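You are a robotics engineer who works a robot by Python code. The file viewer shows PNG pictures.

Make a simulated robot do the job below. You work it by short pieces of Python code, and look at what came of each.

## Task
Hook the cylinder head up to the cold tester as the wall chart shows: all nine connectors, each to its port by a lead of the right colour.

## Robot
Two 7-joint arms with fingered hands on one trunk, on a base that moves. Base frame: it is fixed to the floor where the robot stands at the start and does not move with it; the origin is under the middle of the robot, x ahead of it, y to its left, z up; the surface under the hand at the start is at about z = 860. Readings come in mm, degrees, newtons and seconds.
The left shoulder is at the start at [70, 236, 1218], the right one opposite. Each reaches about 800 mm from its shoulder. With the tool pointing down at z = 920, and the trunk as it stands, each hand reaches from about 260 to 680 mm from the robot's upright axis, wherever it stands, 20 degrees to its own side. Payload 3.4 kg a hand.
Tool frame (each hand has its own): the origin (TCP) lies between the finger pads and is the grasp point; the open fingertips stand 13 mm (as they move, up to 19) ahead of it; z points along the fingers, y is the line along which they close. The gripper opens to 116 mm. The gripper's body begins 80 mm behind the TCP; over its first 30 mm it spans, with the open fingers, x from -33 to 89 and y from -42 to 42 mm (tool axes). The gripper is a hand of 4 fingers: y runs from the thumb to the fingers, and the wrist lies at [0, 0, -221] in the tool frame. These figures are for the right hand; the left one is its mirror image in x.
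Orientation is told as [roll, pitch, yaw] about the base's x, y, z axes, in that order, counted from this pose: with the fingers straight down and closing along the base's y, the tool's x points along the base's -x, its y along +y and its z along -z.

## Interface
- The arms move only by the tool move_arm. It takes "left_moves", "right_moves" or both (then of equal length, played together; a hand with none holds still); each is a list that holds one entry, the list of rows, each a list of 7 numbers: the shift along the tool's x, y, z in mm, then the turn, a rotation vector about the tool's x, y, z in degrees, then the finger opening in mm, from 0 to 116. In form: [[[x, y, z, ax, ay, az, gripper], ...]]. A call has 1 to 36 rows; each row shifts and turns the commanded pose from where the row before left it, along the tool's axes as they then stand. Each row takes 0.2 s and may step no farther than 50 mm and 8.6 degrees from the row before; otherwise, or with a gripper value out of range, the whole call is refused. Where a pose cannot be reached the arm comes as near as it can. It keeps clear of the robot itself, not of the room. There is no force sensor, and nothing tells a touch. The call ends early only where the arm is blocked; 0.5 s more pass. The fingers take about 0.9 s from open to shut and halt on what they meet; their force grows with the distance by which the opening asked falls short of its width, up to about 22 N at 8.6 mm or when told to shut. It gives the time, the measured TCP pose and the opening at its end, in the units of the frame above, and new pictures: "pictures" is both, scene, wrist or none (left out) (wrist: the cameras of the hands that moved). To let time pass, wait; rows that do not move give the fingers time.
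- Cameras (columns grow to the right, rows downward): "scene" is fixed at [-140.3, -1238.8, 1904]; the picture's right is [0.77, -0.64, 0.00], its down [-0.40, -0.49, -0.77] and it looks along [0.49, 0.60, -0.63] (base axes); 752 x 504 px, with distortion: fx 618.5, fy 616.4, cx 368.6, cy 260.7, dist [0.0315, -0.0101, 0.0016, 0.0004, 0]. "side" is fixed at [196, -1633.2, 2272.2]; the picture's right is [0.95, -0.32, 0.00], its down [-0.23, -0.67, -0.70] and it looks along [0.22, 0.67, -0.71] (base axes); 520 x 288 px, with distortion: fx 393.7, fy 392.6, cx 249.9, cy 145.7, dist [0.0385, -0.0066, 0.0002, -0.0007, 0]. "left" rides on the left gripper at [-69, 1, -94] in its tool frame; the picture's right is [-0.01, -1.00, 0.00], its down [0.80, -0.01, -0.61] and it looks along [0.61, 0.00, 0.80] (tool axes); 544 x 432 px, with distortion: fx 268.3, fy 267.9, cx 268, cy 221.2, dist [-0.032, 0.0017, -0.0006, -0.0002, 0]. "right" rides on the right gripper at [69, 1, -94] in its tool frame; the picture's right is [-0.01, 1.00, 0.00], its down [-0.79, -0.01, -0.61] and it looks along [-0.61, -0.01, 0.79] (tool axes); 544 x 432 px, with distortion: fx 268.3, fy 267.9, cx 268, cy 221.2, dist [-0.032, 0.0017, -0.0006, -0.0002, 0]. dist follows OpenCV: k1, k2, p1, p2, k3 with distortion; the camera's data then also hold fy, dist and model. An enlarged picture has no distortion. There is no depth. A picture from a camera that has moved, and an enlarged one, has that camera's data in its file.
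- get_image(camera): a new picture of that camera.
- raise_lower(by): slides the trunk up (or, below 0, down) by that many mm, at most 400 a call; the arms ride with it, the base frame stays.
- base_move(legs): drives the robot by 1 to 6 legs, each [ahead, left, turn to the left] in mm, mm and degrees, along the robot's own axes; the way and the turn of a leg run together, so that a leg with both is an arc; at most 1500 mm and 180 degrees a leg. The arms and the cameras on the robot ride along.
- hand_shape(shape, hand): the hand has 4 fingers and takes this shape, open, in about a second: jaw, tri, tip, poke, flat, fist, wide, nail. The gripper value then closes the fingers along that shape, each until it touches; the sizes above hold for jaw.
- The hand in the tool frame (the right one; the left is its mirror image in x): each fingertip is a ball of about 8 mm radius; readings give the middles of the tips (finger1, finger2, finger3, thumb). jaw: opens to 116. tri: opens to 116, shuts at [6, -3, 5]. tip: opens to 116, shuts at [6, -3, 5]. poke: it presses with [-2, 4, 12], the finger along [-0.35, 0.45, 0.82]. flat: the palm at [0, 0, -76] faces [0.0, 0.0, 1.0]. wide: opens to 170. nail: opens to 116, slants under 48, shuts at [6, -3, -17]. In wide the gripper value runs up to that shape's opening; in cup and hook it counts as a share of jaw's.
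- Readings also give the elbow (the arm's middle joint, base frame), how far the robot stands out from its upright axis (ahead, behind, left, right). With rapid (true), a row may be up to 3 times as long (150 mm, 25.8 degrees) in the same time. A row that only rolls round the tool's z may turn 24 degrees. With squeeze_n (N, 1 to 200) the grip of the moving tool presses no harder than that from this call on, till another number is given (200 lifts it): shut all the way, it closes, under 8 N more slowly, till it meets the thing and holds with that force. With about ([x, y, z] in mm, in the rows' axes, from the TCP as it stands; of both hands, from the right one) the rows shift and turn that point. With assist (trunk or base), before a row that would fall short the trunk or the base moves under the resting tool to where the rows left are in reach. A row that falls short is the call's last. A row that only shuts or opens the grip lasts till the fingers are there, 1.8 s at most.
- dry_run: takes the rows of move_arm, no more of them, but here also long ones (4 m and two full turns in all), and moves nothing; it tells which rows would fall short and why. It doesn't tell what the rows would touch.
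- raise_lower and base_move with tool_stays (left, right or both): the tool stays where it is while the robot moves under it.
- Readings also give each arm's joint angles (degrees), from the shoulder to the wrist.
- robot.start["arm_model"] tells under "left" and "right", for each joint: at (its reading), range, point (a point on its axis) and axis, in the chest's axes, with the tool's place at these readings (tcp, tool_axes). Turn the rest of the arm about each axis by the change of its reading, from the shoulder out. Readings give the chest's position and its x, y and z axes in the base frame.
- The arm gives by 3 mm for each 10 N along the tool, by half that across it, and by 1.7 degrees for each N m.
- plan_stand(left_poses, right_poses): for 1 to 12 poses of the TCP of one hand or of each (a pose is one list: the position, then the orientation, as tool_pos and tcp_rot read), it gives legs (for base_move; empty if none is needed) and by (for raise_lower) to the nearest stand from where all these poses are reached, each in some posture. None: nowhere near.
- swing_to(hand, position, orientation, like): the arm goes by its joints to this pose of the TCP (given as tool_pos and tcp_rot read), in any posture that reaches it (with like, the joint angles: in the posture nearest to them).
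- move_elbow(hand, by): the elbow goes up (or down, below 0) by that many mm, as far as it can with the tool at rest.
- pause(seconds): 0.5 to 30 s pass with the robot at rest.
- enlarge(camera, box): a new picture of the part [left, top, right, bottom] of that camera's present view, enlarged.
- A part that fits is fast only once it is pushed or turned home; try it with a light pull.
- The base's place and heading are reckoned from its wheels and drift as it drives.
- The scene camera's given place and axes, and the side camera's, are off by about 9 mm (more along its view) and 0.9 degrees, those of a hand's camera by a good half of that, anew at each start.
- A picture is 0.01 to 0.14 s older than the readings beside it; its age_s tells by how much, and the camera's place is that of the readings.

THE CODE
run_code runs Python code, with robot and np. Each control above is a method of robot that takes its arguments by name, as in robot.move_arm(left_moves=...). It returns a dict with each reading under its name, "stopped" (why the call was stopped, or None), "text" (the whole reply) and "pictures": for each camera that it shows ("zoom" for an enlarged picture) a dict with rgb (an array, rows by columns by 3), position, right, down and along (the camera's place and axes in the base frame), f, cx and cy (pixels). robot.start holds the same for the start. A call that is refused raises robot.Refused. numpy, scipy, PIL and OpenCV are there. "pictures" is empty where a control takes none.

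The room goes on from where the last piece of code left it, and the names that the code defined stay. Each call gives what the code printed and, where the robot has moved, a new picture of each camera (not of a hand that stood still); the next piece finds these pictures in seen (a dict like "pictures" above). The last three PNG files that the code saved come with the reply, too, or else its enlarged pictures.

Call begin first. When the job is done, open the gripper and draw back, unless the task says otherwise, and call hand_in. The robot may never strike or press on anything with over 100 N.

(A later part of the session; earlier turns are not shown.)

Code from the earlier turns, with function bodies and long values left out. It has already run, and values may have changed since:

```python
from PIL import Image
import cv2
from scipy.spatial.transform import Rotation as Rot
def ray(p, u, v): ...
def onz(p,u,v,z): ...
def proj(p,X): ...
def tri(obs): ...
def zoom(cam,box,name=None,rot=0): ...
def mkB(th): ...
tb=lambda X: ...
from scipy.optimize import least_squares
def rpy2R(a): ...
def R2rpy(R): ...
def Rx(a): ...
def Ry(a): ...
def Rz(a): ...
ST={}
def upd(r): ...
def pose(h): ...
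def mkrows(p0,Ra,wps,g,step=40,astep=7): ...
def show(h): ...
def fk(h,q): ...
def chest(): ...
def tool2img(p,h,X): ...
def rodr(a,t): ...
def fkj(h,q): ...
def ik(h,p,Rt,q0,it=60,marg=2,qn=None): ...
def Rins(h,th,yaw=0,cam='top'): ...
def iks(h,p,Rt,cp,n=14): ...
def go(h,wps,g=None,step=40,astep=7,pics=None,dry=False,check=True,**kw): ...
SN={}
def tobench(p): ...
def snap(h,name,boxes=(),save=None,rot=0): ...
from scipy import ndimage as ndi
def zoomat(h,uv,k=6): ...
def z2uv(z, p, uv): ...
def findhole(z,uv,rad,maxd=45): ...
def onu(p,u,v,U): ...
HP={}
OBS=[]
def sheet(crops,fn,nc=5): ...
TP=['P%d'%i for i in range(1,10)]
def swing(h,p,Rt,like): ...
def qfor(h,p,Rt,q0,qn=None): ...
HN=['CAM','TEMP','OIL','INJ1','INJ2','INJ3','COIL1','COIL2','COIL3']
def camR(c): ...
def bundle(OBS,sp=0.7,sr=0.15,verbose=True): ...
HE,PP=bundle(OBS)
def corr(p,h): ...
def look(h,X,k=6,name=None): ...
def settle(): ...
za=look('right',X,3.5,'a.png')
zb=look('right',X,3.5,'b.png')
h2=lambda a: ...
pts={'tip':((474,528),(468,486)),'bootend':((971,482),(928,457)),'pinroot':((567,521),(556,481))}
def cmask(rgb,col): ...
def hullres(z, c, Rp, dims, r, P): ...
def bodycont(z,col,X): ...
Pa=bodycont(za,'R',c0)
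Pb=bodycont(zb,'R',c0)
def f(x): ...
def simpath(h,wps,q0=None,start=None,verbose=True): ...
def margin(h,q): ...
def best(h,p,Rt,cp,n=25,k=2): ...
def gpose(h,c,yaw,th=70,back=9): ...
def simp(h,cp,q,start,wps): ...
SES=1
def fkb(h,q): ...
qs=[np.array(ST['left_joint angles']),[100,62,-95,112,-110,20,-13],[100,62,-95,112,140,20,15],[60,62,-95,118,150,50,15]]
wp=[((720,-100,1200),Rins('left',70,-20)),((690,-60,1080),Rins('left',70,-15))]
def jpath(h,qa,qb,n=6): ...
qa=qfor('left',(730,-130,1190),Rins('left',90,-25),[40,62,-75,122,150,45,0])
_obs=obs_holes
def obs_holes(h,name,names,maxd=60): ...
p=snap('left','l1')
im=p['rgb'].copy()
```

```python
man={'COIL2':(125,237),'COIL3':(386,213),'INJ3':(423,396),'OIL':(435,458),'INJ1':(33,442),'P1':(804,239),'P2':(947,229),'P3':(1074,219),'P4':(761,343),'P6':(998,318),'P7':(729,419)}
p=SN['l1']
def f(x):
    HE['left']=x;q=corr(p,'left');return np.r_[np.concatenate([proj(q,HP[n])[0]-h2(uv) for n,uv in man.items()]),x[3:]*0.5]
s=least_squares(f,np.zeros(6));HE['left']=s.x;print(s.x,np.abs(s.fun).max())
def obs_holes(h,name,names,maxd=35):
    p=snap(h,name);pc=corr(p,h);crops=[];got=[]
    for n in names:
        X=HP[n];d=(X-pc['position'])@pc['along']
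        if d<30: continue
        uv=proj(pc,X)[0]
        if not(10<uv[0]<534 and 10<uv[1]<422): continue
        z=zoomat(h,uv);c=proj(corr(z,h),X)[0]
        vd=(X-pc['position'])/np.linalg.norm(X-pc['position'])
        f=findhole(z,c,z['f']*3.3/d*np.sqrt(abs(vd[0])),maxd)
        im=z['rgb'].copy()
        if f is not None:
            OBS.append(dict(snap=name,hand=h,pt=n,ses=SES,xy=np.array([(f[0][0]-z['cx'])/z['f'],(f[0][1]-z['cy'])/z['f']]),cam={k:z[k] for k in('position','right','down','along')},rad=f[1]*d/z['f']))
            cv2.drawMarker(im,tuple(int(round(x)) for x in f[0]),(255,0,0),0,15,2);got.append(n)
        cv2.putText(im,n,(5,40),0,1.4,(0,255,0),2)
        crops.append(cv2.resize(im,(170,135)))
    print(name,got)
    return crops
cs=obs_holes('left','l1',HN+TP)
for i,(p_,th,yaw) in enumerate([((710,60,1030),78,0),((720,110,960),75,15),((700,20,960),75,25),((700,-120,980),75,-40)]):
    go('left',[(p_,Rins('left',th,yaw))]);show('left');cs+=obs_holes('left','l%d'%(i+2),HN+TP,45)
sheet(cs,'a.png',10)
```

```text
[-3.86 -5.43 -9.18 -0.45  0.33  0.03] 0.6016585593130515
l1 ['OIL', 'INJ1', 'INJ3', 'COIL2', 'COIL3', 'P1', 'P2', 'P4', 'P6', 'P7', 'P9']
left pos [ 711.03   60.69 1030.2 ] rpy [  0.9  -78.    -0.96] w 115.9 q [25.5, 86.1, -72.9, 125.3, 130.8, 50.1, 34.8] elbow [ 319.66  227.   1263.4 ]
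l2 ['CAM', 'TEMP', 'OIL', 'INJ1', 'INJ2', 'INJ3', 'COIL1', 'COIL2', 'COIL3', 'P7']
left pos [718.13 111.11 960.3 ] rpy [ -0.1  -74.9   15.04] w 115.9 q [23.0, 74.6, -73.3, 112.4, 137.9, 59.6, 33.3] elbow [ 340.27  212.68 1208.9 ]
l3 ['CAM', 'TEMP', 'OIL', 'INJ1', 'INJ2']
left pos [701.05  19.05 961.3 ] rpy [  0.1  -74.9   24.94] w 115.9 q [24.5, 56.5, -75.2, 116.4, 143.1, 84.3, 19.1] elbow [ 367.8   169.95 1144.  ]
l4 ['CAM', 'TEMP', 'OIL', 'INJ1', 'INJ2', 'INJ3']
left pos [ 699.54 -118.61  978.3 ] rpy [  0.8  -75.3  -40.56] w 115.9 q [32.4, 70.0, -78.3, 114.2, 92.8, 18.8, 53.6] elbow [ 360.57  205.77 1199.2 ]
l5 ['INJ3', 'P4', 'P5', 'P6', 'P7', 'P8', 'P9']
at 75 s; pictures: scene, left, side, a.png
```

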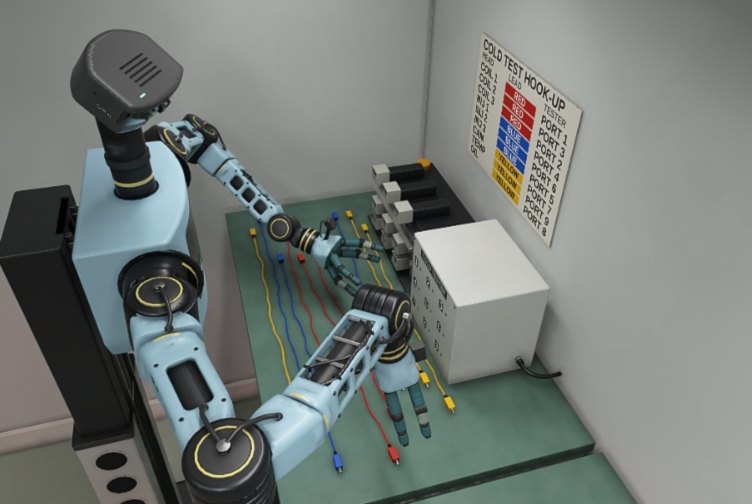

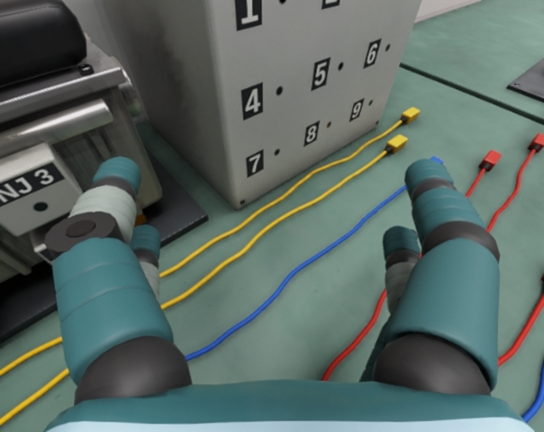

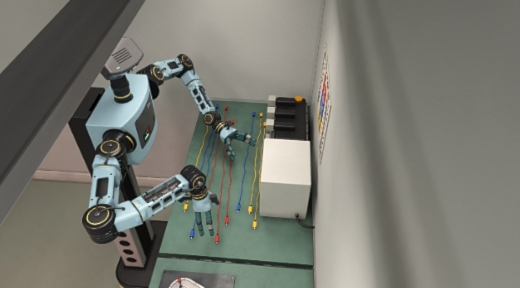

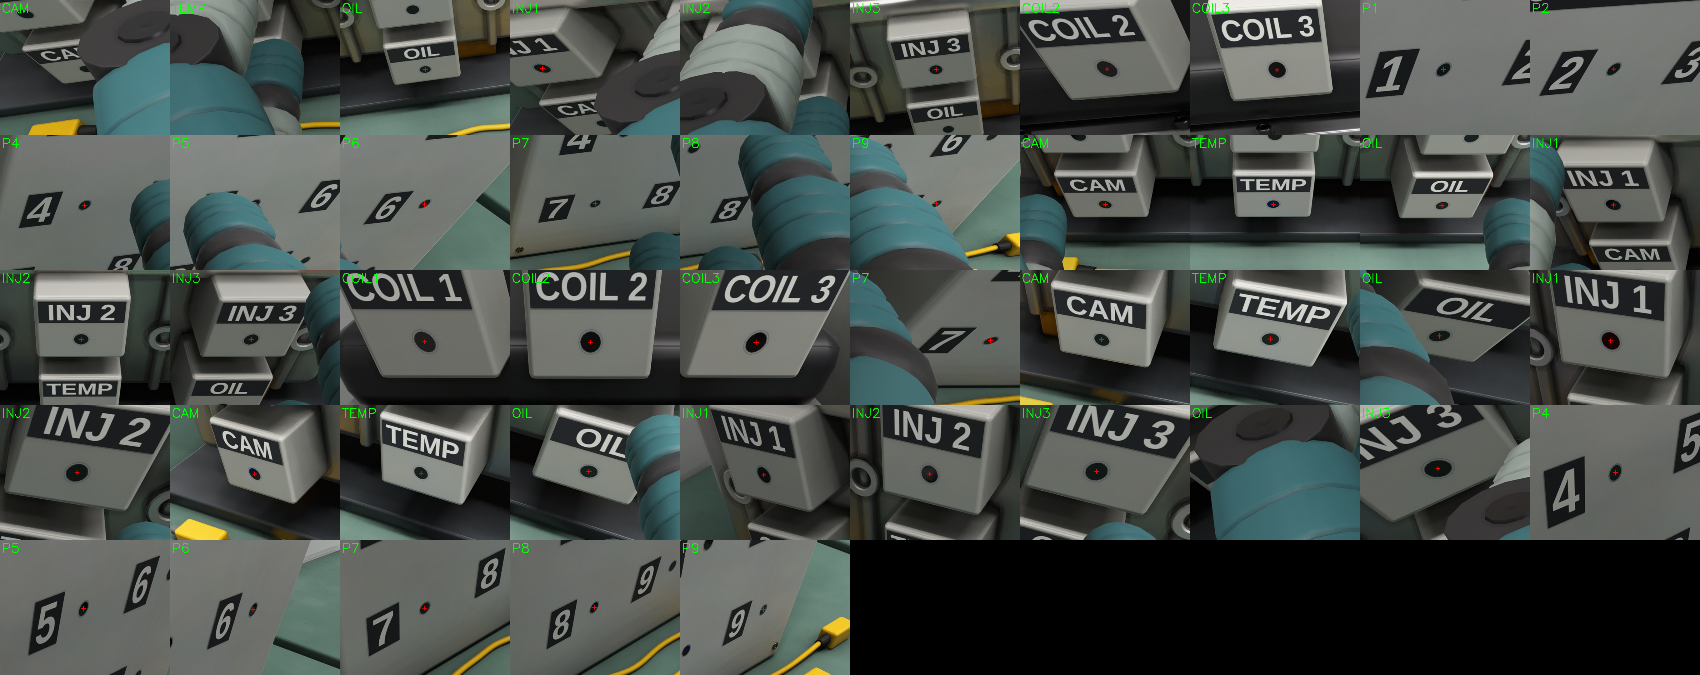

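```python
cs=obs_holes('right','r1',TP,45)
go('right',[((620,-620,1050),Rins('right',20,35,'back'))]);show('right');cs+=obs_holes('right','r2',TP+HN,45)
for i,(p_,Rt) in enumerate([((720,-290,970),Rins('left',75,-10)),((700,-260,1000),Rx(25)@Rins('left',95,-20)),((730,-200,980),Rx(20)@Rins('left',55,-25)),((700,-100,1000),Rins('left',72,-20))]):
    try:
        go('left',[(p_,Rt)]);show('left');cs+=obs_holes('left','l%d'%(i+6),HN+TP,55)
    except RuntimeError as e: print(str(e)[:200])
go('right',[((690,-500,980),Rins('right',20,55,'back'))]);show('right');cs+=obs_holes('right','r3',TP+HN,45)
sheet(cs,'a.png',10)
def bundle(OBS,sp=0.7,sr=0.12,verbose=True):
    sn=sorted({o['snap'] for o in OBS});pn=sorted({o['pt'] for o in OBS});hs=['left','right']
    si=np.array([sn.index(o['snap']) for o in OBS]);pi=np.array([pn.index(o['pt']) for o in OBS]);hi=np.array([hs.index(o['hand']) for o in OBS]);se=np.array([o['ses'] for o in OBS])
    C=np.array([o['cam']['position'] for o in OBS]);RC=np.array([camR(o['cam']) for o in OBS]);XY=np.array([o['xy'] for o in OBS])
    ns=SES;k0=12+6*ns;k1=k0+6*len(sn)
    x0=np.r_[HE['left'],HE['right'],np.zeros(6*ns),np.zeros(6*len(sn)),np.concatenate([HP[n] for n in pn])]
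    cc=np.array([220,-280,900.])
    def f(x):
        he=x[:12].reshape(2,6);T=np.vstack([x[12:k0].reshape(-1,6),np.zeros(6)]);ds=x[k0:k1].reshape(-1,6);P=x[k1:].reshape(-1,3)
        d=he[hi]+ds[si];Pw=Rot.from_rotvec(np.radians(T[se,3:])).apply(P[pi]-cc)+cc+T[se,:3]
        Xc=np.einsum('nij,ni->nj',RC,Pw-C)-d[:,:3]
        Xc=Rot.from_rotvec(-np.radians(d[:,3:])).apply(Xc)
        e=(Xc[:,:2]/Xc[:,2:]-XY)*1600/0.5
        return np.r_[e.ravel(),(ds/[sp,sp,sp,sr,sr,sr]).ravel(),(he/[5,5,5,.5,.5,.5]).ravel(),(T/[15,15,.5,.05,.05,1]).ravel()]
    s=least_squares(f,x0,loss='soft_l1',f_scale=3)
    x=s.x;e=f(x)[:2*len(OBS)].reshape(-1,2)*0.5
    cov=np.linalg.inv(s.jac.T@s.jac)
    if verbose:
        print('rms px',np.sqrt((e**2).mean()),[(OBS[i]['snap'],OBS[i]['pt'],e[i]) for i in np.nonzero(np.abs(e).max(1)>2.5)[0]])
        print('he',x[:12].reshape(2,6),'\nsd',np.sqrt(np.diag(cov)[:12]),'\nses',x[12:k0])
        for n,d in zip(sn,x[k0:k1].reshape(-1,6)): print(n,d)
    return dict(zip(hs,x[:12].reshape(2,6))),dict(zip(pn,x[k1:].reshape(-1,3)))
HE,PP=bundle(OBS);HP.update(PP)
for n in TP+HN: print(n,PP[n])
```

```text
r1 ['P5', 'P7', 'P8']
right pos [ 619.4 -621.2 1049.6] rpy [  0.1  -20.2   34.94] w 115.8 q [78.2, 99.0, -87.1, 128.1, 88.1, -61.8, -96.0] elbow [ 275.39 -788.12 1304.5 ]
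r2 ['P3', 'P5', 'P6', 'P8', 'P9', 'COIL1']
left pos [ 722.38 -290.02  971.7 ] rpy [  0.4  -74.6  -10.66] w 115.9 q [32.5, 23.0, -83.2, 102.9, 139.6, 68.2, -0.9] elbow [ 434.62   34.93 1076.8 ]
l6 ['P1', 'P4', 'P5', 'P6', 'P7', 'P8', 'P9']
left pos [ 696.52 -260.76  999.2 ] rpy [  81.6   -66.5  -102.36] w 115.9 q [37.5, 36.8, -93.3, 110.8, 122.9, 62.6, -8.6] elbow [ 433.39   99.82 1114.1 ]
l7 ['OIL', 'P1', 'P2', 'P3', 'P4', 'P5', 'P6', 'P7', 'P8', 'P9']
left hand would fall short: row 5, 6 (row 5: joint 5 at its end (1 is at the shoulder); short by 9.0 mm and 5.0 degrees; another posture of the arm reaches the last pose; with assist the robot looks f
left pos [ 699.74  -99.19 1000.7 ] rpy [  0.6  -71.9  -20.46] w 115.9 q [38.6, 71.0, -85.9, 127.0, 138.7, 42.0, 15.3] elbow [ 364.48  207.06 1208.1 ]
l9 ['OIL', 'COIL3', 'P1', 'P2', 'P4', 'P5', 'P6', 'P7', 'P8', 'P9']
right pos [ 687.78 -499.47  979.  ] rpy [ -0.1  -20.    55.04] w 115.8 q [72.9, 67.4, -91.2, 112.2, 80.5, -56.9, -99.9] elbow [ 418.78 -751.5  1265.  ]
r3 ['P1', 'P2', 'P3', 'P4', 'P5', 'P6', 'P7', 'P8', 'P9', 'TEMP', 'OIL', 'INJ3']
rms px 0.2527063582584476 [('h4', 'INJ2', array([2.57, 0.58]))]
he [[-2.98 -0.45 -7.78  0.11  0.15  0.06]
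 [ 6.61 -4.07  0.46  0.23  0.27  0.05]] 
sd [0.67 1.11 1.35 0.09 0.08 0.08 0.72 1.41 1.09 0.08 0.08 0.08] 
ses [ 0.56 -0.06 -0.04 -0.    0.   -0.03]
h1 [ 0.1  -0.65 -0.16  0.07 -0.04 -0.02]
h2 [-0.17  0.44  0.23  0.03 -0.01  0.01]
h3 [ 0.25  0.24 -0.03 -0.03  0.08 -0.01]
h4 [-0.36 -0.21 -0.91 -0.1   0.02  0.03]
l1 [-0.47  0.19  0.78  0.02 -0.   -0.01]
l2 [ 0.9  -0.31 -0.65  0.04 -0.04 -0.07]
l3 [-0.17 -0.31 -0.03  0.01  0.06  0.06]
l4 [ 0.07  0.03  0.1  -0.05  0.05  0.05]
l5 [ 0.38  0.61  0.02 -0.13 -0.03  0.03]
l6 [-0.39  0.83  0.09  0.01  0.    0.04]
l7 [-0.3  -0.46 -0.92  0.02  0.02 -0.08]
l9 [-0.02 -0.55  0.42  0.07 -0.06 -0.01]
r1 [ 0.41  0.12 -0.16 -0.02  0.01 -0.05]
r2 [-0.15  0.    0.02  0.03 -0.02  0.04]
r3 [-0.41 -0.36  0.07  0.05  0.04 -0.02]
t1 [ 0.38  0.09 -0.15 -0.01 -0.06 -0.02]
t2 [ 0.46 -0.93  0.5   0.03 -0.    0.04]
t3 [-1.03  0.16 -0.48 -0.02 -0.05  0.01]
t4 [ 0.37  0.86  0.02  0.01  0.05 -0.04]
t5 [ 0.19  0.12  1.11 -0.03  0.01  0.04]
P1 [ 799.14 -209.85 1032.63]
P2 [ 799.63 -285.07 1032.69]
P3 [ 800.15 -360.37 1032.76]
P4 [ 799.24 -209.94  972.45]
P5 [ 799.68 -285.18  972.52]
P6 [ 800.16 -360.45  972.57]
P7 [ 799.28 -210.04  912.29]
P8 [ 799.75 -285.26  912.32]
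P9 [ 800.17 -360.51  912.42]
CAM [796.79 151.32 912.59]
TEMP [797.3   60.35 912.64]
OIL [797.85 -30.6  912.71]
INJ1 [796.8  151.37 963.52]
INJ2 [797.31  60.34 963.58]
INJ3 [797.84 -30.6  963.64]
COIL1 [ 796.43  151.19 1057.66]
COIL2 [ 797.16   60.39 1057.62]
COIL3 [ 797.75  -30.51 1057.67]
at 84 s; pictures: scene, right, left, side, a.png
```

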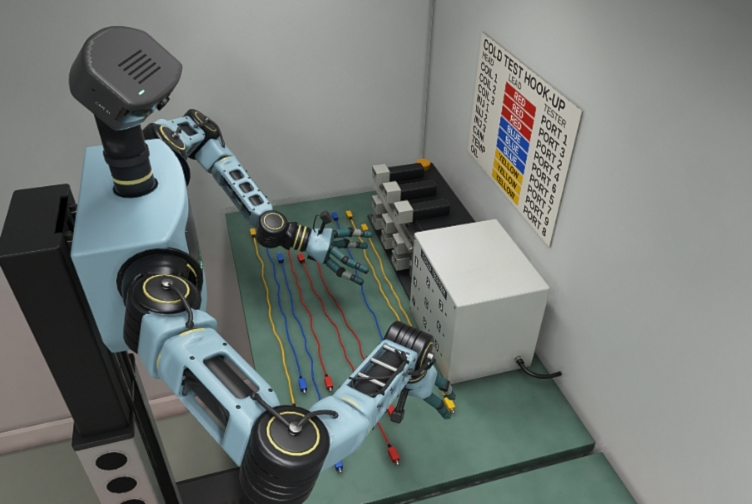

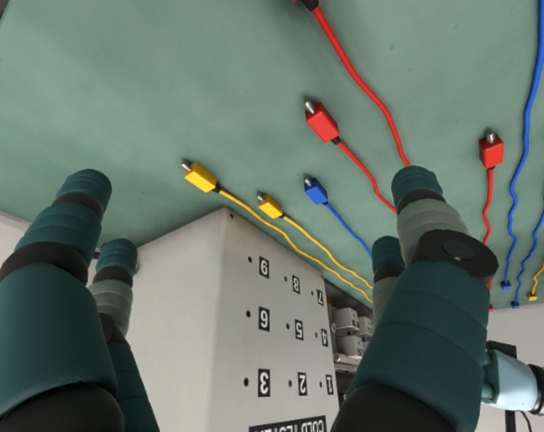

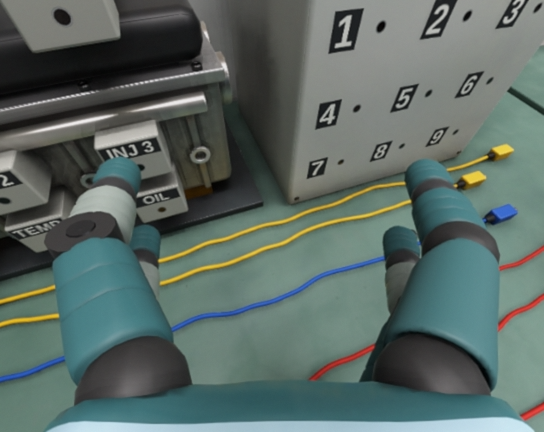

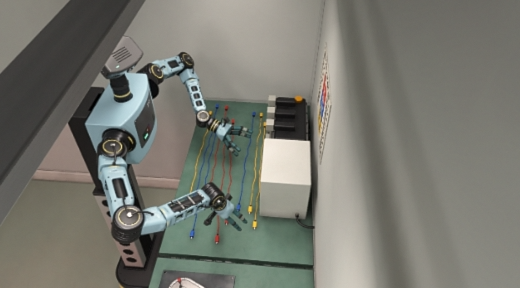

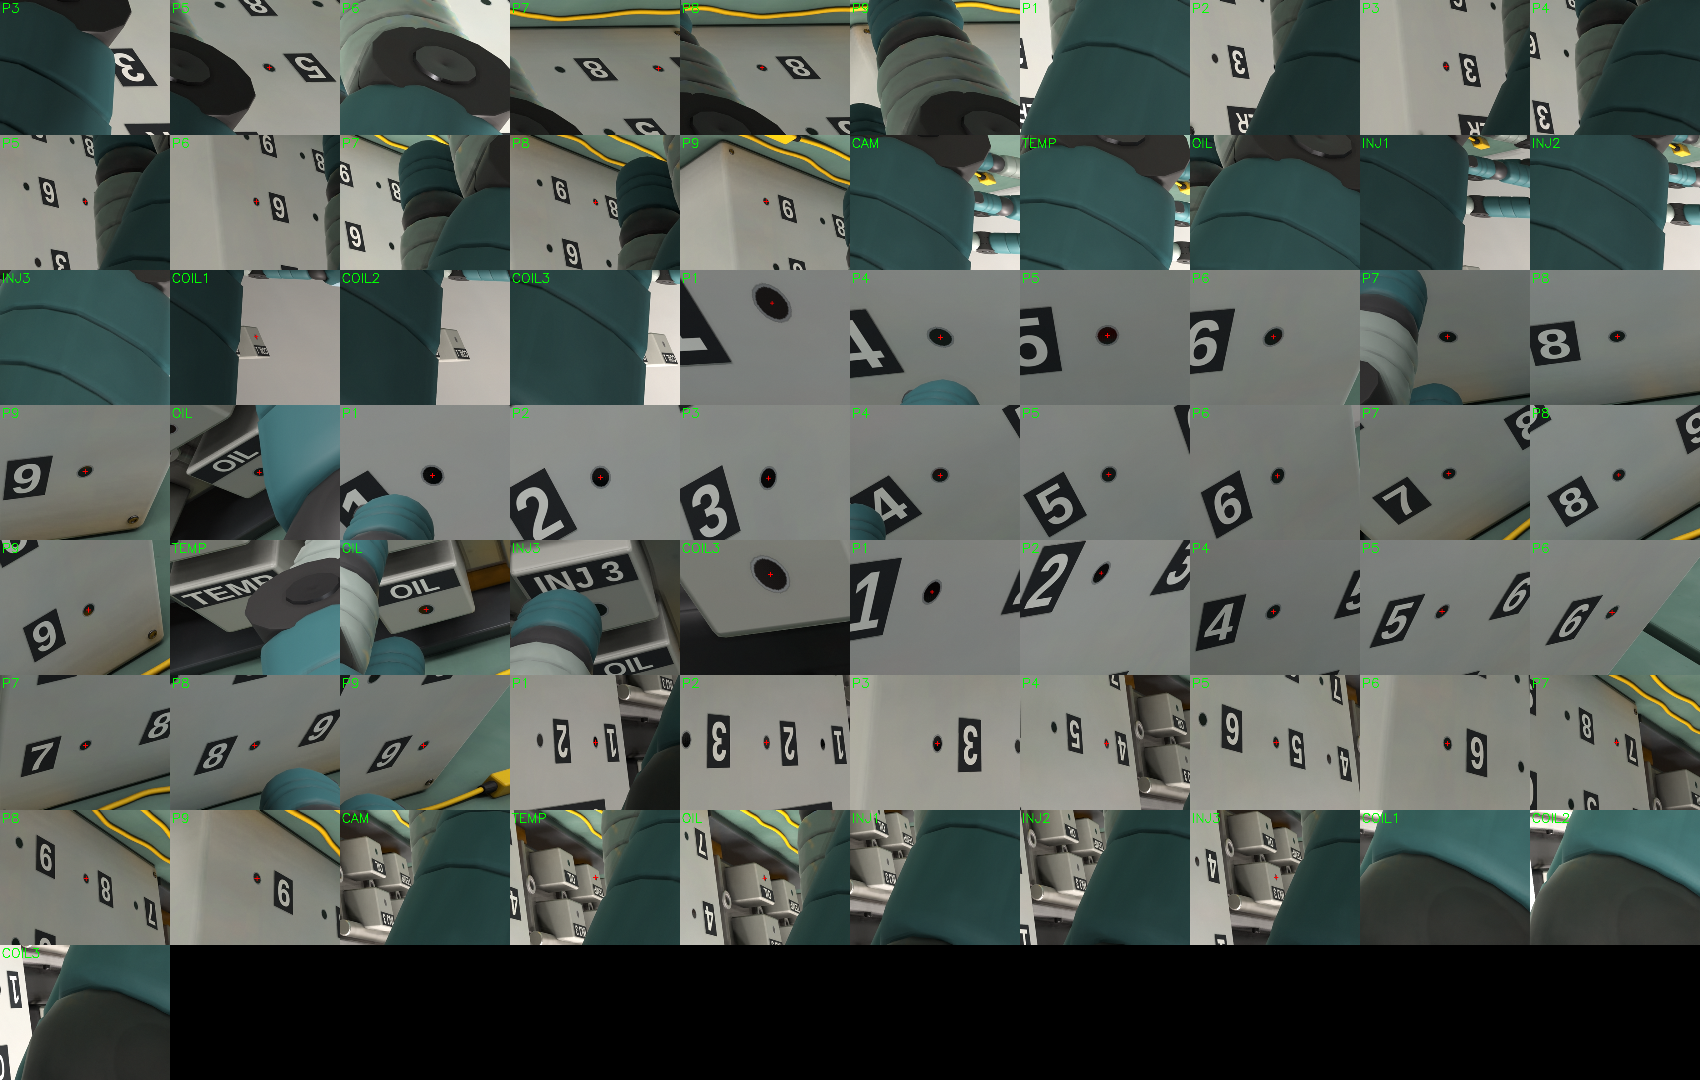

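```python
go('right',[((660,-520,1000),Rins('right',35,88,'back'))]);show('right')
go('left',[((700,-290,1000),Rins('left',70,0))],g=14);settle();show('left');print(ST['left_fingertips'])
def toolpt(h,X):
    t,Rt=pose(h);return np.array(X,float)@Rt.T+t
def draw(z,pts,col=(255,0,0),k=2,im=None,rad=None):
    if im is None: im=cv2.resize(z['rgb'],None,fx=k,fy=k,interpolation=cv2.INTER_CUBIC)
    for X in np.atleast_2d(pts):
        uv=(proj(z,X)[0]+0.5)*k-0.5
        if rad: cv2.circle(im,(int(uv[0]),int(uv[1])),int(k*rad*z['f']/((X-z['position'])@z['along'])),col,1,cv2.LINE_AA)
        else: cv2.drawMarker(im,(int(uv[0]),int(uv[1])),col,0,9,1)
    return im
z1=look('right',toolpt('left',[0,0,-70]),2.2)
im=draw(z1,toolpt('left',ST['left_fingertips']),rad=8)
draw(z1,toolpt('left',[[x,0,zz] for x in(-53,-33,0,33,53) for zz in (0,-40,-80,-110,-140,-170)]),(255,255,0),im=im)
Image.fromarray(im).rotate(180).save('a.png')
go('left',[((660,-330,1000),Rins('left',70,-90))],g=14);settle();show('left')
z2=look('right',toolpt('left',[0,0,-30]),2.2)
im=draw(z2,toolpt('left',ST['left_fingertips']),rad=8)
draw(z2,toolpt('left',[[19,y,zz] for y in(-60,-50,-40,-30,30,40,50,60) for zz in (-20,-40,-60,-80)]),(255,255,0),im=im)
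Image.fromarray(im).rotate(180).save('b.png')
```

```text
right pos [ 661.35 -520.6  1002.2 ] rpy [  0.1  -35.1   88.04] w 115.8 q [67.1, 74.3, -84.6, 103.2, 114.3, -59.7, -161.6] elbow [ 385.18 -769.   1264.8 ]
left pos [ 696.97 -289.61 1001.7 ] rpy [  0.3  -70.    -0.36] w 13.3 q [36.3, 17.6, -85.7, 107.7, 147.5, 87.6, -3.7] elbow [ 454.03   14.62 1087.3 ]
[[-18.6, 14.2, 3.7], [19.2, 14.6, 3.1], [19.1, -13.7, 3.6], [-18.8, -13.5, 5.3]]
left pos [ 662.59 -330.41  998.7 ] rpy [  0.4  -70.1  -90.46] w 13.6 q [55.6, 38.4, -86.5, 92.5, 140.2, -31.4, 0.8] elbow [ 482.08  106.6  1174.3 ]
at 92 s; pictures: scene, right, left, side, a.png, b.png
```

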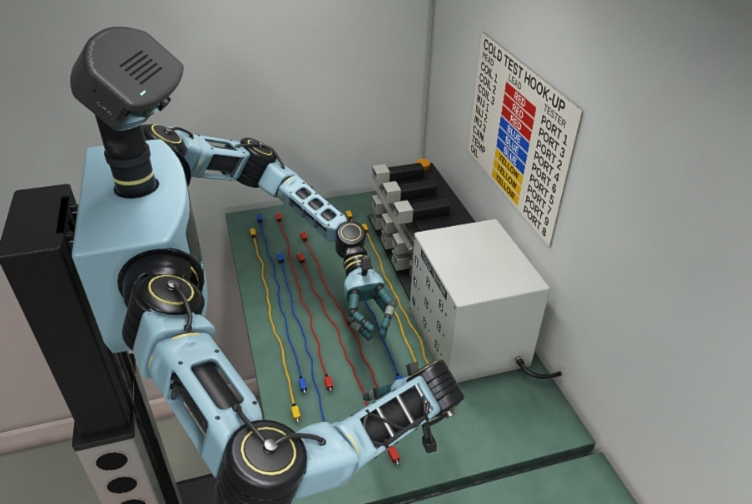

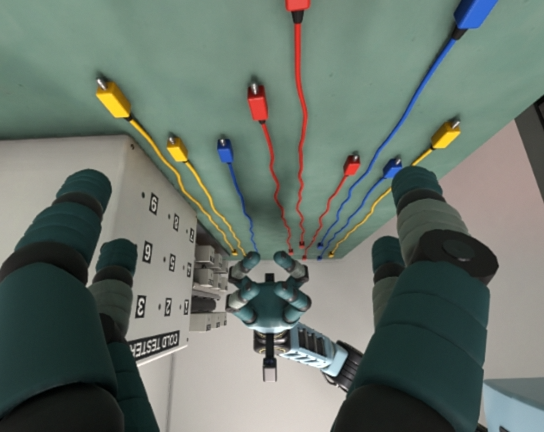

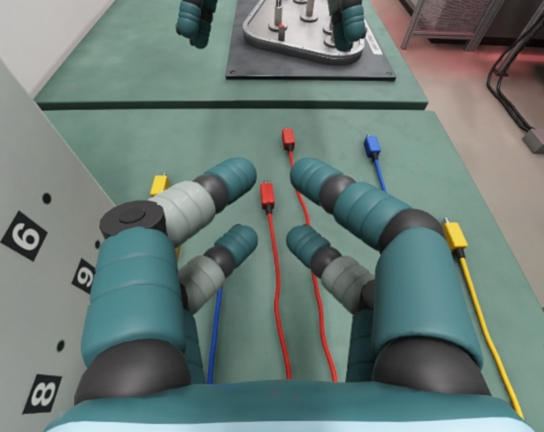

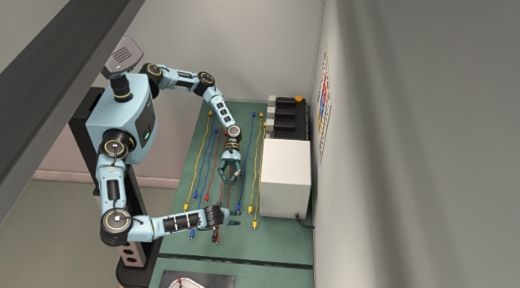

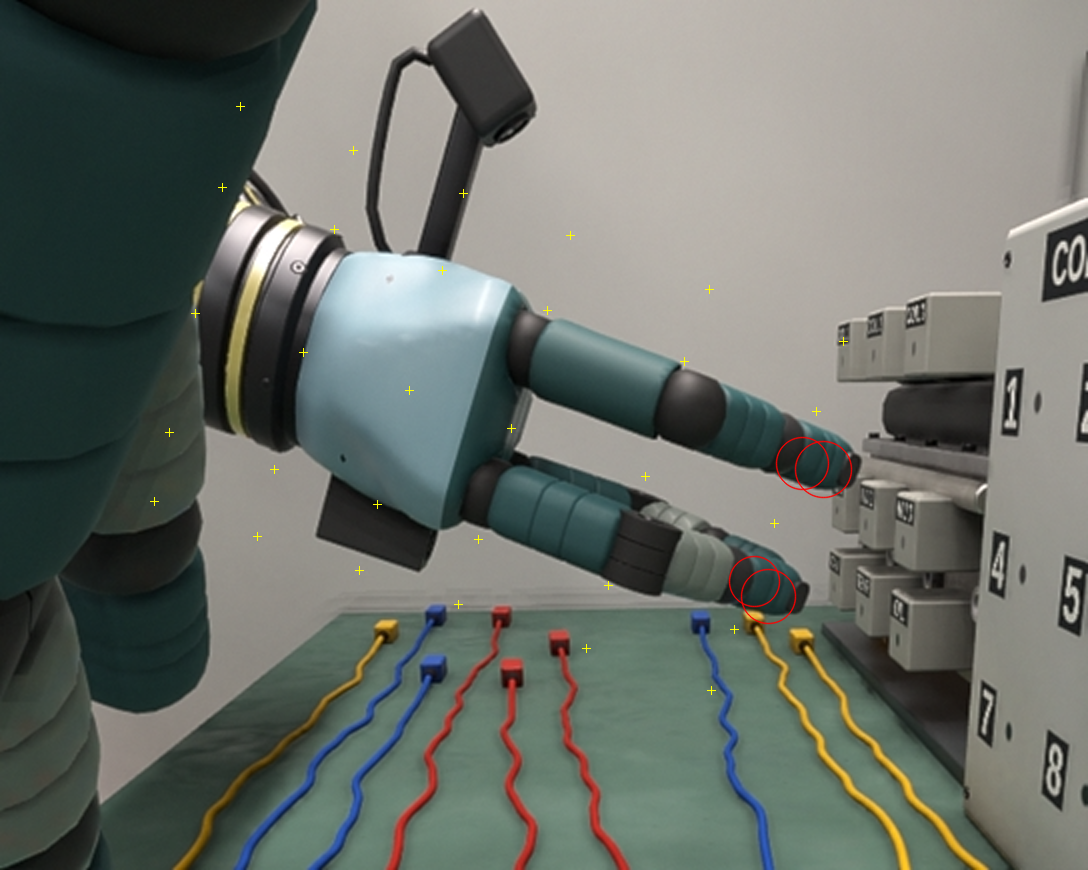

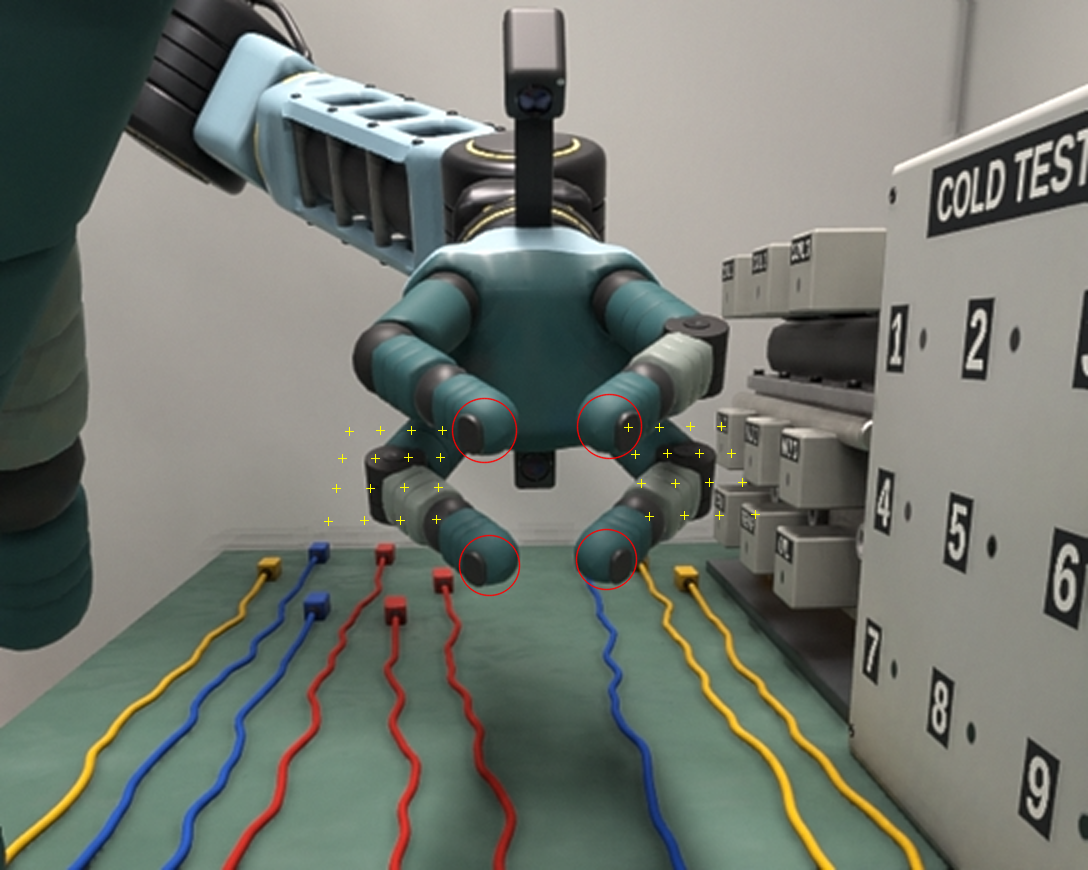

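```python
DIM=np.array([28.4,14.2,14.2]);RR=2.2;ZP=864.7;TIP=24.0
def contour(z,col,X):
    m=cmask(z['rgb'],col).astype(np.uint8)
    m=cv2.morphologyEx(m,cv2.MORPH_CLOSE,np.ones((3,3),np.uint8));m=ndi.binary_fill_holes(m).astype(np.uint8)
    d=(X-z['position'])@z['along'];s=z['f']/d
    dt=cv2.distanceTransform(np.pad(m,1),cv2.DIST_L2,5)[1:-1,1:-1];core=dt>2.9*s
    if not core.any(): core=dt>0.8*dt.max()
    lab,n=ndi.label(core);uv=proj(z,X)[0]
    if n==0: return None,None
    cm=np.array(ndi.center_of_mass(core,lab,range(1,n+1)))[:,::-1];i=np.argmin(np.linalg.norm(cm-uv,axis=1))+1
    keep=(cv2.distanceTransform((lab!=i).astype(np.uint8),cv2.DIST_L2,5)<4.6*s)&(m>0)
    cs,_=cv2.findContours(keep.astype(np.uint8),cv2.RETR_EXTERNAL,cv2.CHAIN_APPROX_NONE)
    P=max(cs,key=len)[:,0];H,W=m.shape
    er=cv2.erode(m,np.ones((3,3),np.uint8))
    ok=(P[:,0]>1)&(P[:,0]<W-2)&(P[:,1]>1)&(P[:,1]<H-2)&(er[P[:,1],P[:,0]]==0)
    ys,xs=np.nonzero(keep)
    return P[ok][::2].astype(float),np.array([xs.mean(),ys.mean()])
def plugR(yaw,pitch=0,roll=0): return Rz(yaw)@Ry(pitch)@Rx(roll)
def res1(z,c,Rp,P): return hullres(z,c,Rp,DIM,RR,P)+0.5*((c-z['position'])@z['along'])/z['f']
def drawplug(z,c,Rp,P=None,k=2,im=None):
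    if im is None: im=cv2.resize(z['rgb'],None,fx=k,fy=k,interpolation=cv2.INTER_CUBIC)
    pj=lambda X:np.round(((proj(z,np.array(X,float)@Rp.T+c)+0.5)*k-0.5)*8).astype(int)
    hx,hy,hz=DIM/2
    for a in(-1,1):
        for b in(-1,1):
            for e in([[-hx,a*hy,b*hz],[hx,a*hy,b*hz]],[[a*hx,-hy,b*hz],[a*hx,hy,b*hz]],[[a*hx,b*hy,-hz],[a*hx,b*hy,hz]]):
                u=pj(e);cv2.line(im,tuple(map(int,u[0])),tuple(map(int,u[1])),(255,255,255),1,cv2.LINE_AA,3)
    u=pj([[hx,0,0],[TIP,0,0]]);cv2.line(im,tuple(map(int,u[0])),tuple(map(int,u[1])),(255,0,255),1,cv2.LINE_AA,3);cv2.circle(im,tuple(map(int,u[1])),20,(255,0,255),-1,cv2.LINE_AA,3)
    if P is not None:
        for q in P[::2]: cv2.circle(im,(int(q[0]*k+k/2),int(q[1]*k+k/2)),1,(0,255,0),-1)
    return im
def fittable(zs,col,c0,yaw0,freez=0.7):
    c0=np.array([c0[0],c0[1],ZP]);Ps=[]
    for z in zs:
        P,cm=contour(z,col,c0);Ps.append(P)
        if z is zs[0]: c0=onz(z,*cm,ZP)
    f=lambda x:np.r_[np.concatenate([res1(z,x[:3],plugR(x[3]),P)*np.sqrt(40/len(P)) for z,P in zip(zs,Ps)]),(x[2]-ZP)/freez*0.1]
    bs=None
    for dy in(-25,0,25):
        s=least_squares(f,np.r_[c0,yaw0+dy],loss='soft_l1',f_scale=0.3);s=least_squares(f,s.x,loss='cauchy',f_scale=0.1)
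        if bs is None or s.cost<bs.cost: bs=s
    x=bs.x;rs=[res1(z,x[:3],plugR(x[3]),P) for z,P in zip(zs,Ps)]
    print('plug',x,'inliers',[round(float((np.abs(r)<0.3).mean()),2) for r in rs])
    return x[:3],x[3],[drawplug(z,x[:3],plugR(x[3]),P) for z,P in zip(zs,Ps)]
def sv(ims,fn='a.png',k=None):
    im=np.hstack([cv2.resize(i,(int(i.shape[1]*650/i.shape[0]),650),interpolation=cv2.INTER_AREA) for i in ims]);Image.fromarray(im).save(fn)
def gpose(h,c,yaw,th=70,back=9):
    Rt=Rins(h,th,yaw);ball=np.array([-19 if h=='right' else 19,0,4.])
    return np.array(c,float)-Rz(yaw)[:,0]*back-Rt@ball,Rt
ZG=867.5
g=gpose('left',(708,-374,ZG+45),-90)
go('left',[g],g=34);show('left')
c=np.array([708,-374,ZP]);z1=look('left',c,4);z2=look('right',c,6)
c1,y1,i1=fittable([z1],'B',c,-90,5);c2,y2,i2=fittable([z2],'B',c,-90,5);c,yaw,ims=fittable([z1,z2],'B',c,-90,5)
sv([i1[0],i2[0][::-1,::-1]])
```

```text
left pos [ 710.54 -367.66  929.8 ] rpy [  0.2  -70.2  -90.56] w 33.4 q [47.8, 18.8, -77.8, 61.4, 138.2, -42.7, -9.6] elbow [ 493.3    21.96 1129.7 ]
plug [ 705.56 -375.34  865.22  -90.73] inliers [0.85]
plug [ 707.21 -368.16  865.69  -91.09] inliers [0.82]
plug [ 705.91 -373.27  868.94  -90.92] inliers [0.74, 0.5]
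at 93 s; pictures: scene, left, side, a.png
```

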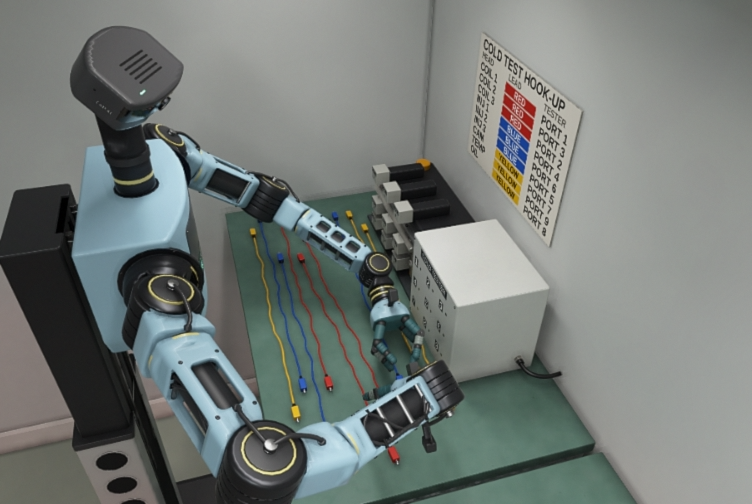

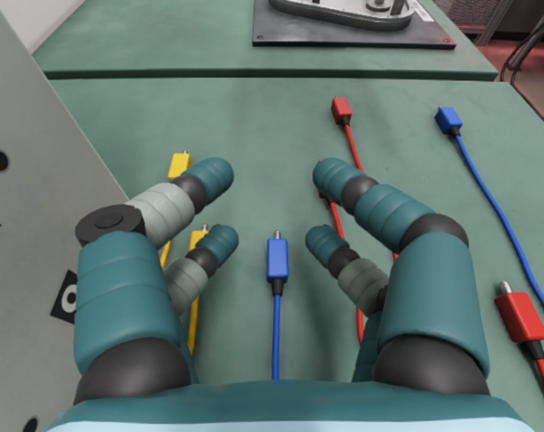

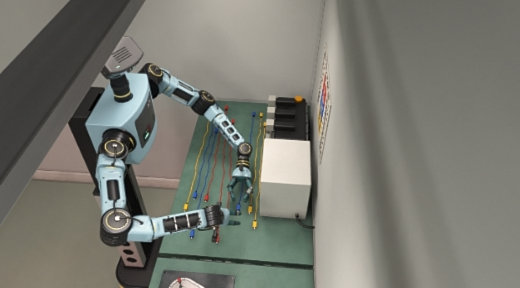

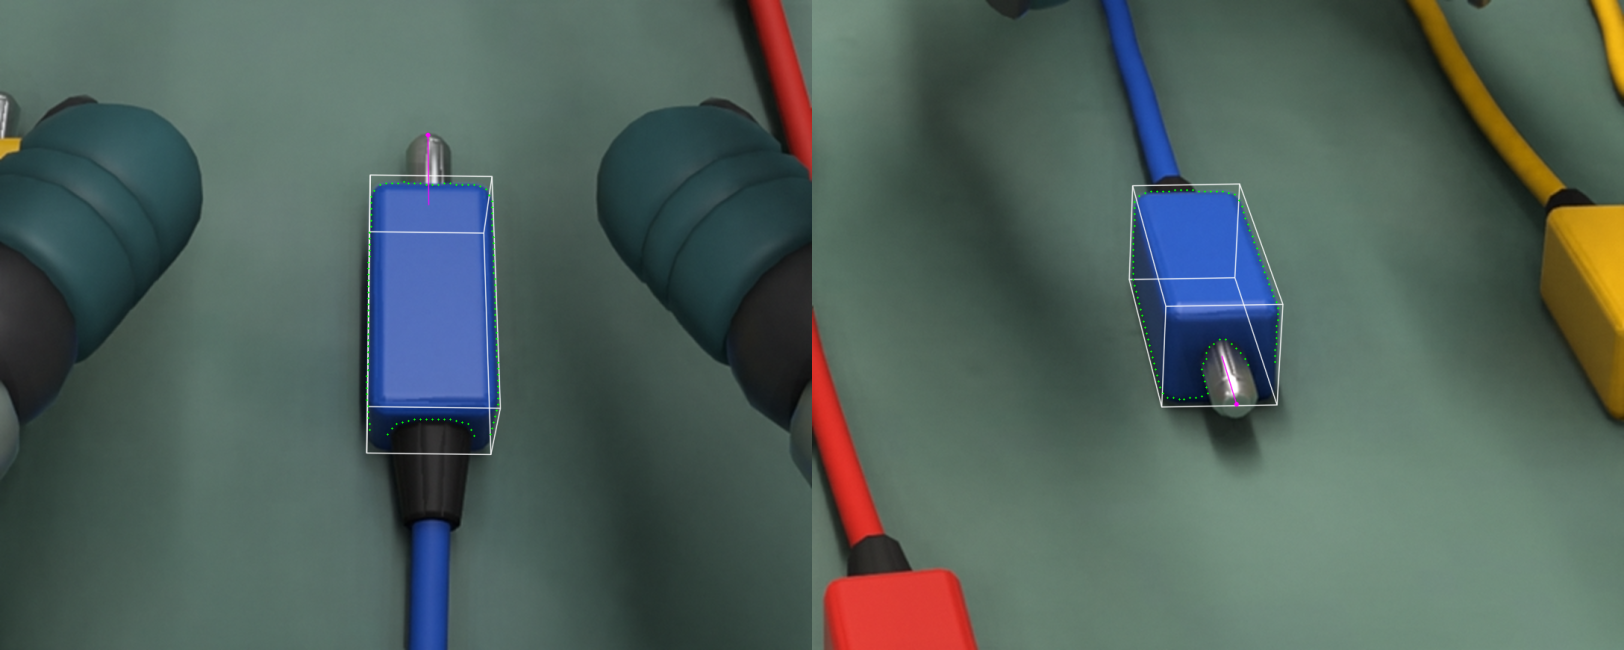

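```python
def recorr(z,h):
    q=dict(z);q.update(z['raw']);return corr(q,h)
za2,zb2=recorr(za,'right'),recorr(zb,'right')
for n,(a,b) in pts.items(): print(n,tri([(za2,*h2(a)),(zb2,*h2(b))]))
def freefit(zs,Ps,x0):
    def f(x):
        r=[]
        for i,(z,P) in enumerate(zip(zs,Ps)):
            c=x[:3]+(0 if i==0 else x[7:10])
            r.append(hullres(z,c,Rz(x[3]),[x[4],x[5],x[5]],x[6],P)+0.5*((c-z['position'])@z['along'])/z['f'])
        return np.r_[np.concatenate(r),x[7:10]*0.3]
    s=least_squares(f,np.r_[x0,28,14,2,0,0,0],loss='soft_l1',f_scale=0.1);s=least_squares(f,s.x,loss='cauchy',f_scale=0.05);print(s.x,(np.abs(s.fun)<0.1).mean())
freefit([za2,zb2],[Pa,Pb],[668,-444,865,-85])
freefit([z1,z2],[contour(z,'B',c)[0] for z in(z1,z2)],[*c,-91])
print(z1['raw']['position'],z2['raw']['position'])
for i in range(3):
    print(tobench(robot.get_image(camera='left')['pictures']['left'])['position'],tobench(robot.get_image(camera='right')['pictures']['right'])['position'])
    settle();print(pose('left')[0],pose('right')[0])
```

```text
tip (array([ 667.74, -468.  ,  865.72]), [0.47754555034874463, 0.4775455503487305])
bootend (array([ 663.32, -420.06,  865.99]), [0.3301155484843667, 0.33011554848437114])
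pinroot (array([ 667.09, -458.81,  865.71]), [0.3200301217512331, 0.3200301217512221])
[ 593.37 -452.5  1031.47  -84.95    0.02    0.01    0.    -85.91  -11.71  -47.44] 0.9965277777777778
[ 705.86 -374.14  871.24  -91.05   24.02   13.76    2.01   -0.27   -0.01   -0.66] 0.5891647855530474
[ 710.98 -301.59 1027.2 ] [ 656.99 -631.65 1039.6 ]
[ 710.98 -301.59 1027.2 ] [ 656.99 -631.65 1039.6 ]
[ 710.75 -367.89  929.4 ] [ 660.9  -521.56 1000.8 ]
[ 709.77 -302.56 1026.6 ] [ 657.15 -632.02 1039.4 ]
[ 710.8  -367.76  929.4 ] [ 660.9  -521.56 1000.8 ]
[ 709.82 -302.43 1026.7 ] [ 657.15 -632.02 1039.4 ]
[ 710.8  -367.76  929.5 ] [ 660.86 -521.47 1000.8 ]
at 95 s; pictures: scene, side
```

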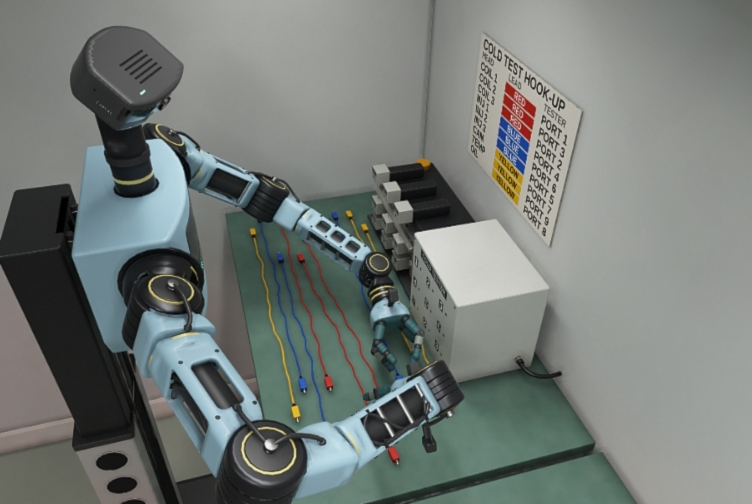

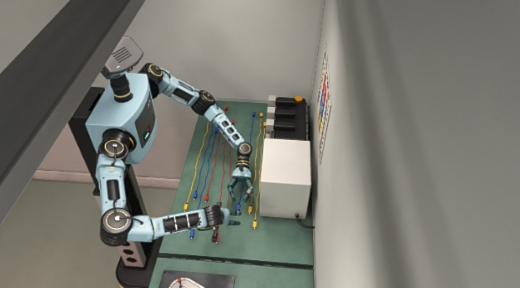

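```python
ZP=866.0
g=gpose('left',(705.5,-375,871),-90.8)
go('left',[(g[0]+[0,0,15],g[1]),g],g=30,step=20);settle();show('left')
ft=toolpt('left',ST['left_fingertips']);print(ft)
z1=look('left',c,4);z2=look('right',c,5)
c1,y1,i1=fittable([z1],'B',c,-90,5);c2,y2,i2=fittable([z2],'B',c,-90,5);c,yaw,ims=fittable([z1,z2],'B',c,-90,5)
draw(z1,ft,im=i1[0],rad=8);draw(z2,ft,im=i2[0],rad=8)
sv([i1[0],i2[0][::-1,::-1]])
```

```text
left pos [ 704.19 -368.37  892.  ] rpy [  0.1  -70.2  -90.86] w 30.1 q [44.0, 13.8, -75.3, 51.7, 138.2, -46.3, -16.4] elbow [ 486.36   -1.75 1113.8 ]
[[ 727.54 -378.73  908.7 ]
 [ 727.03 -366.64  872.77]
 [ 681.33 -366.4   872.29]
 [ 680.63 -379.32  907.91]]
plug [ 705.74 -375.01  865.33  -90.73] inliers [0.83]
plug [ 707.36 -368.09  865.47  -91.13] inliers [0.78]
plug [ 705.69 -375.49  869.89  -92.09] inliers [0.48, 0.48]
at 96 s; pictures: scene, left, side, a.png
```

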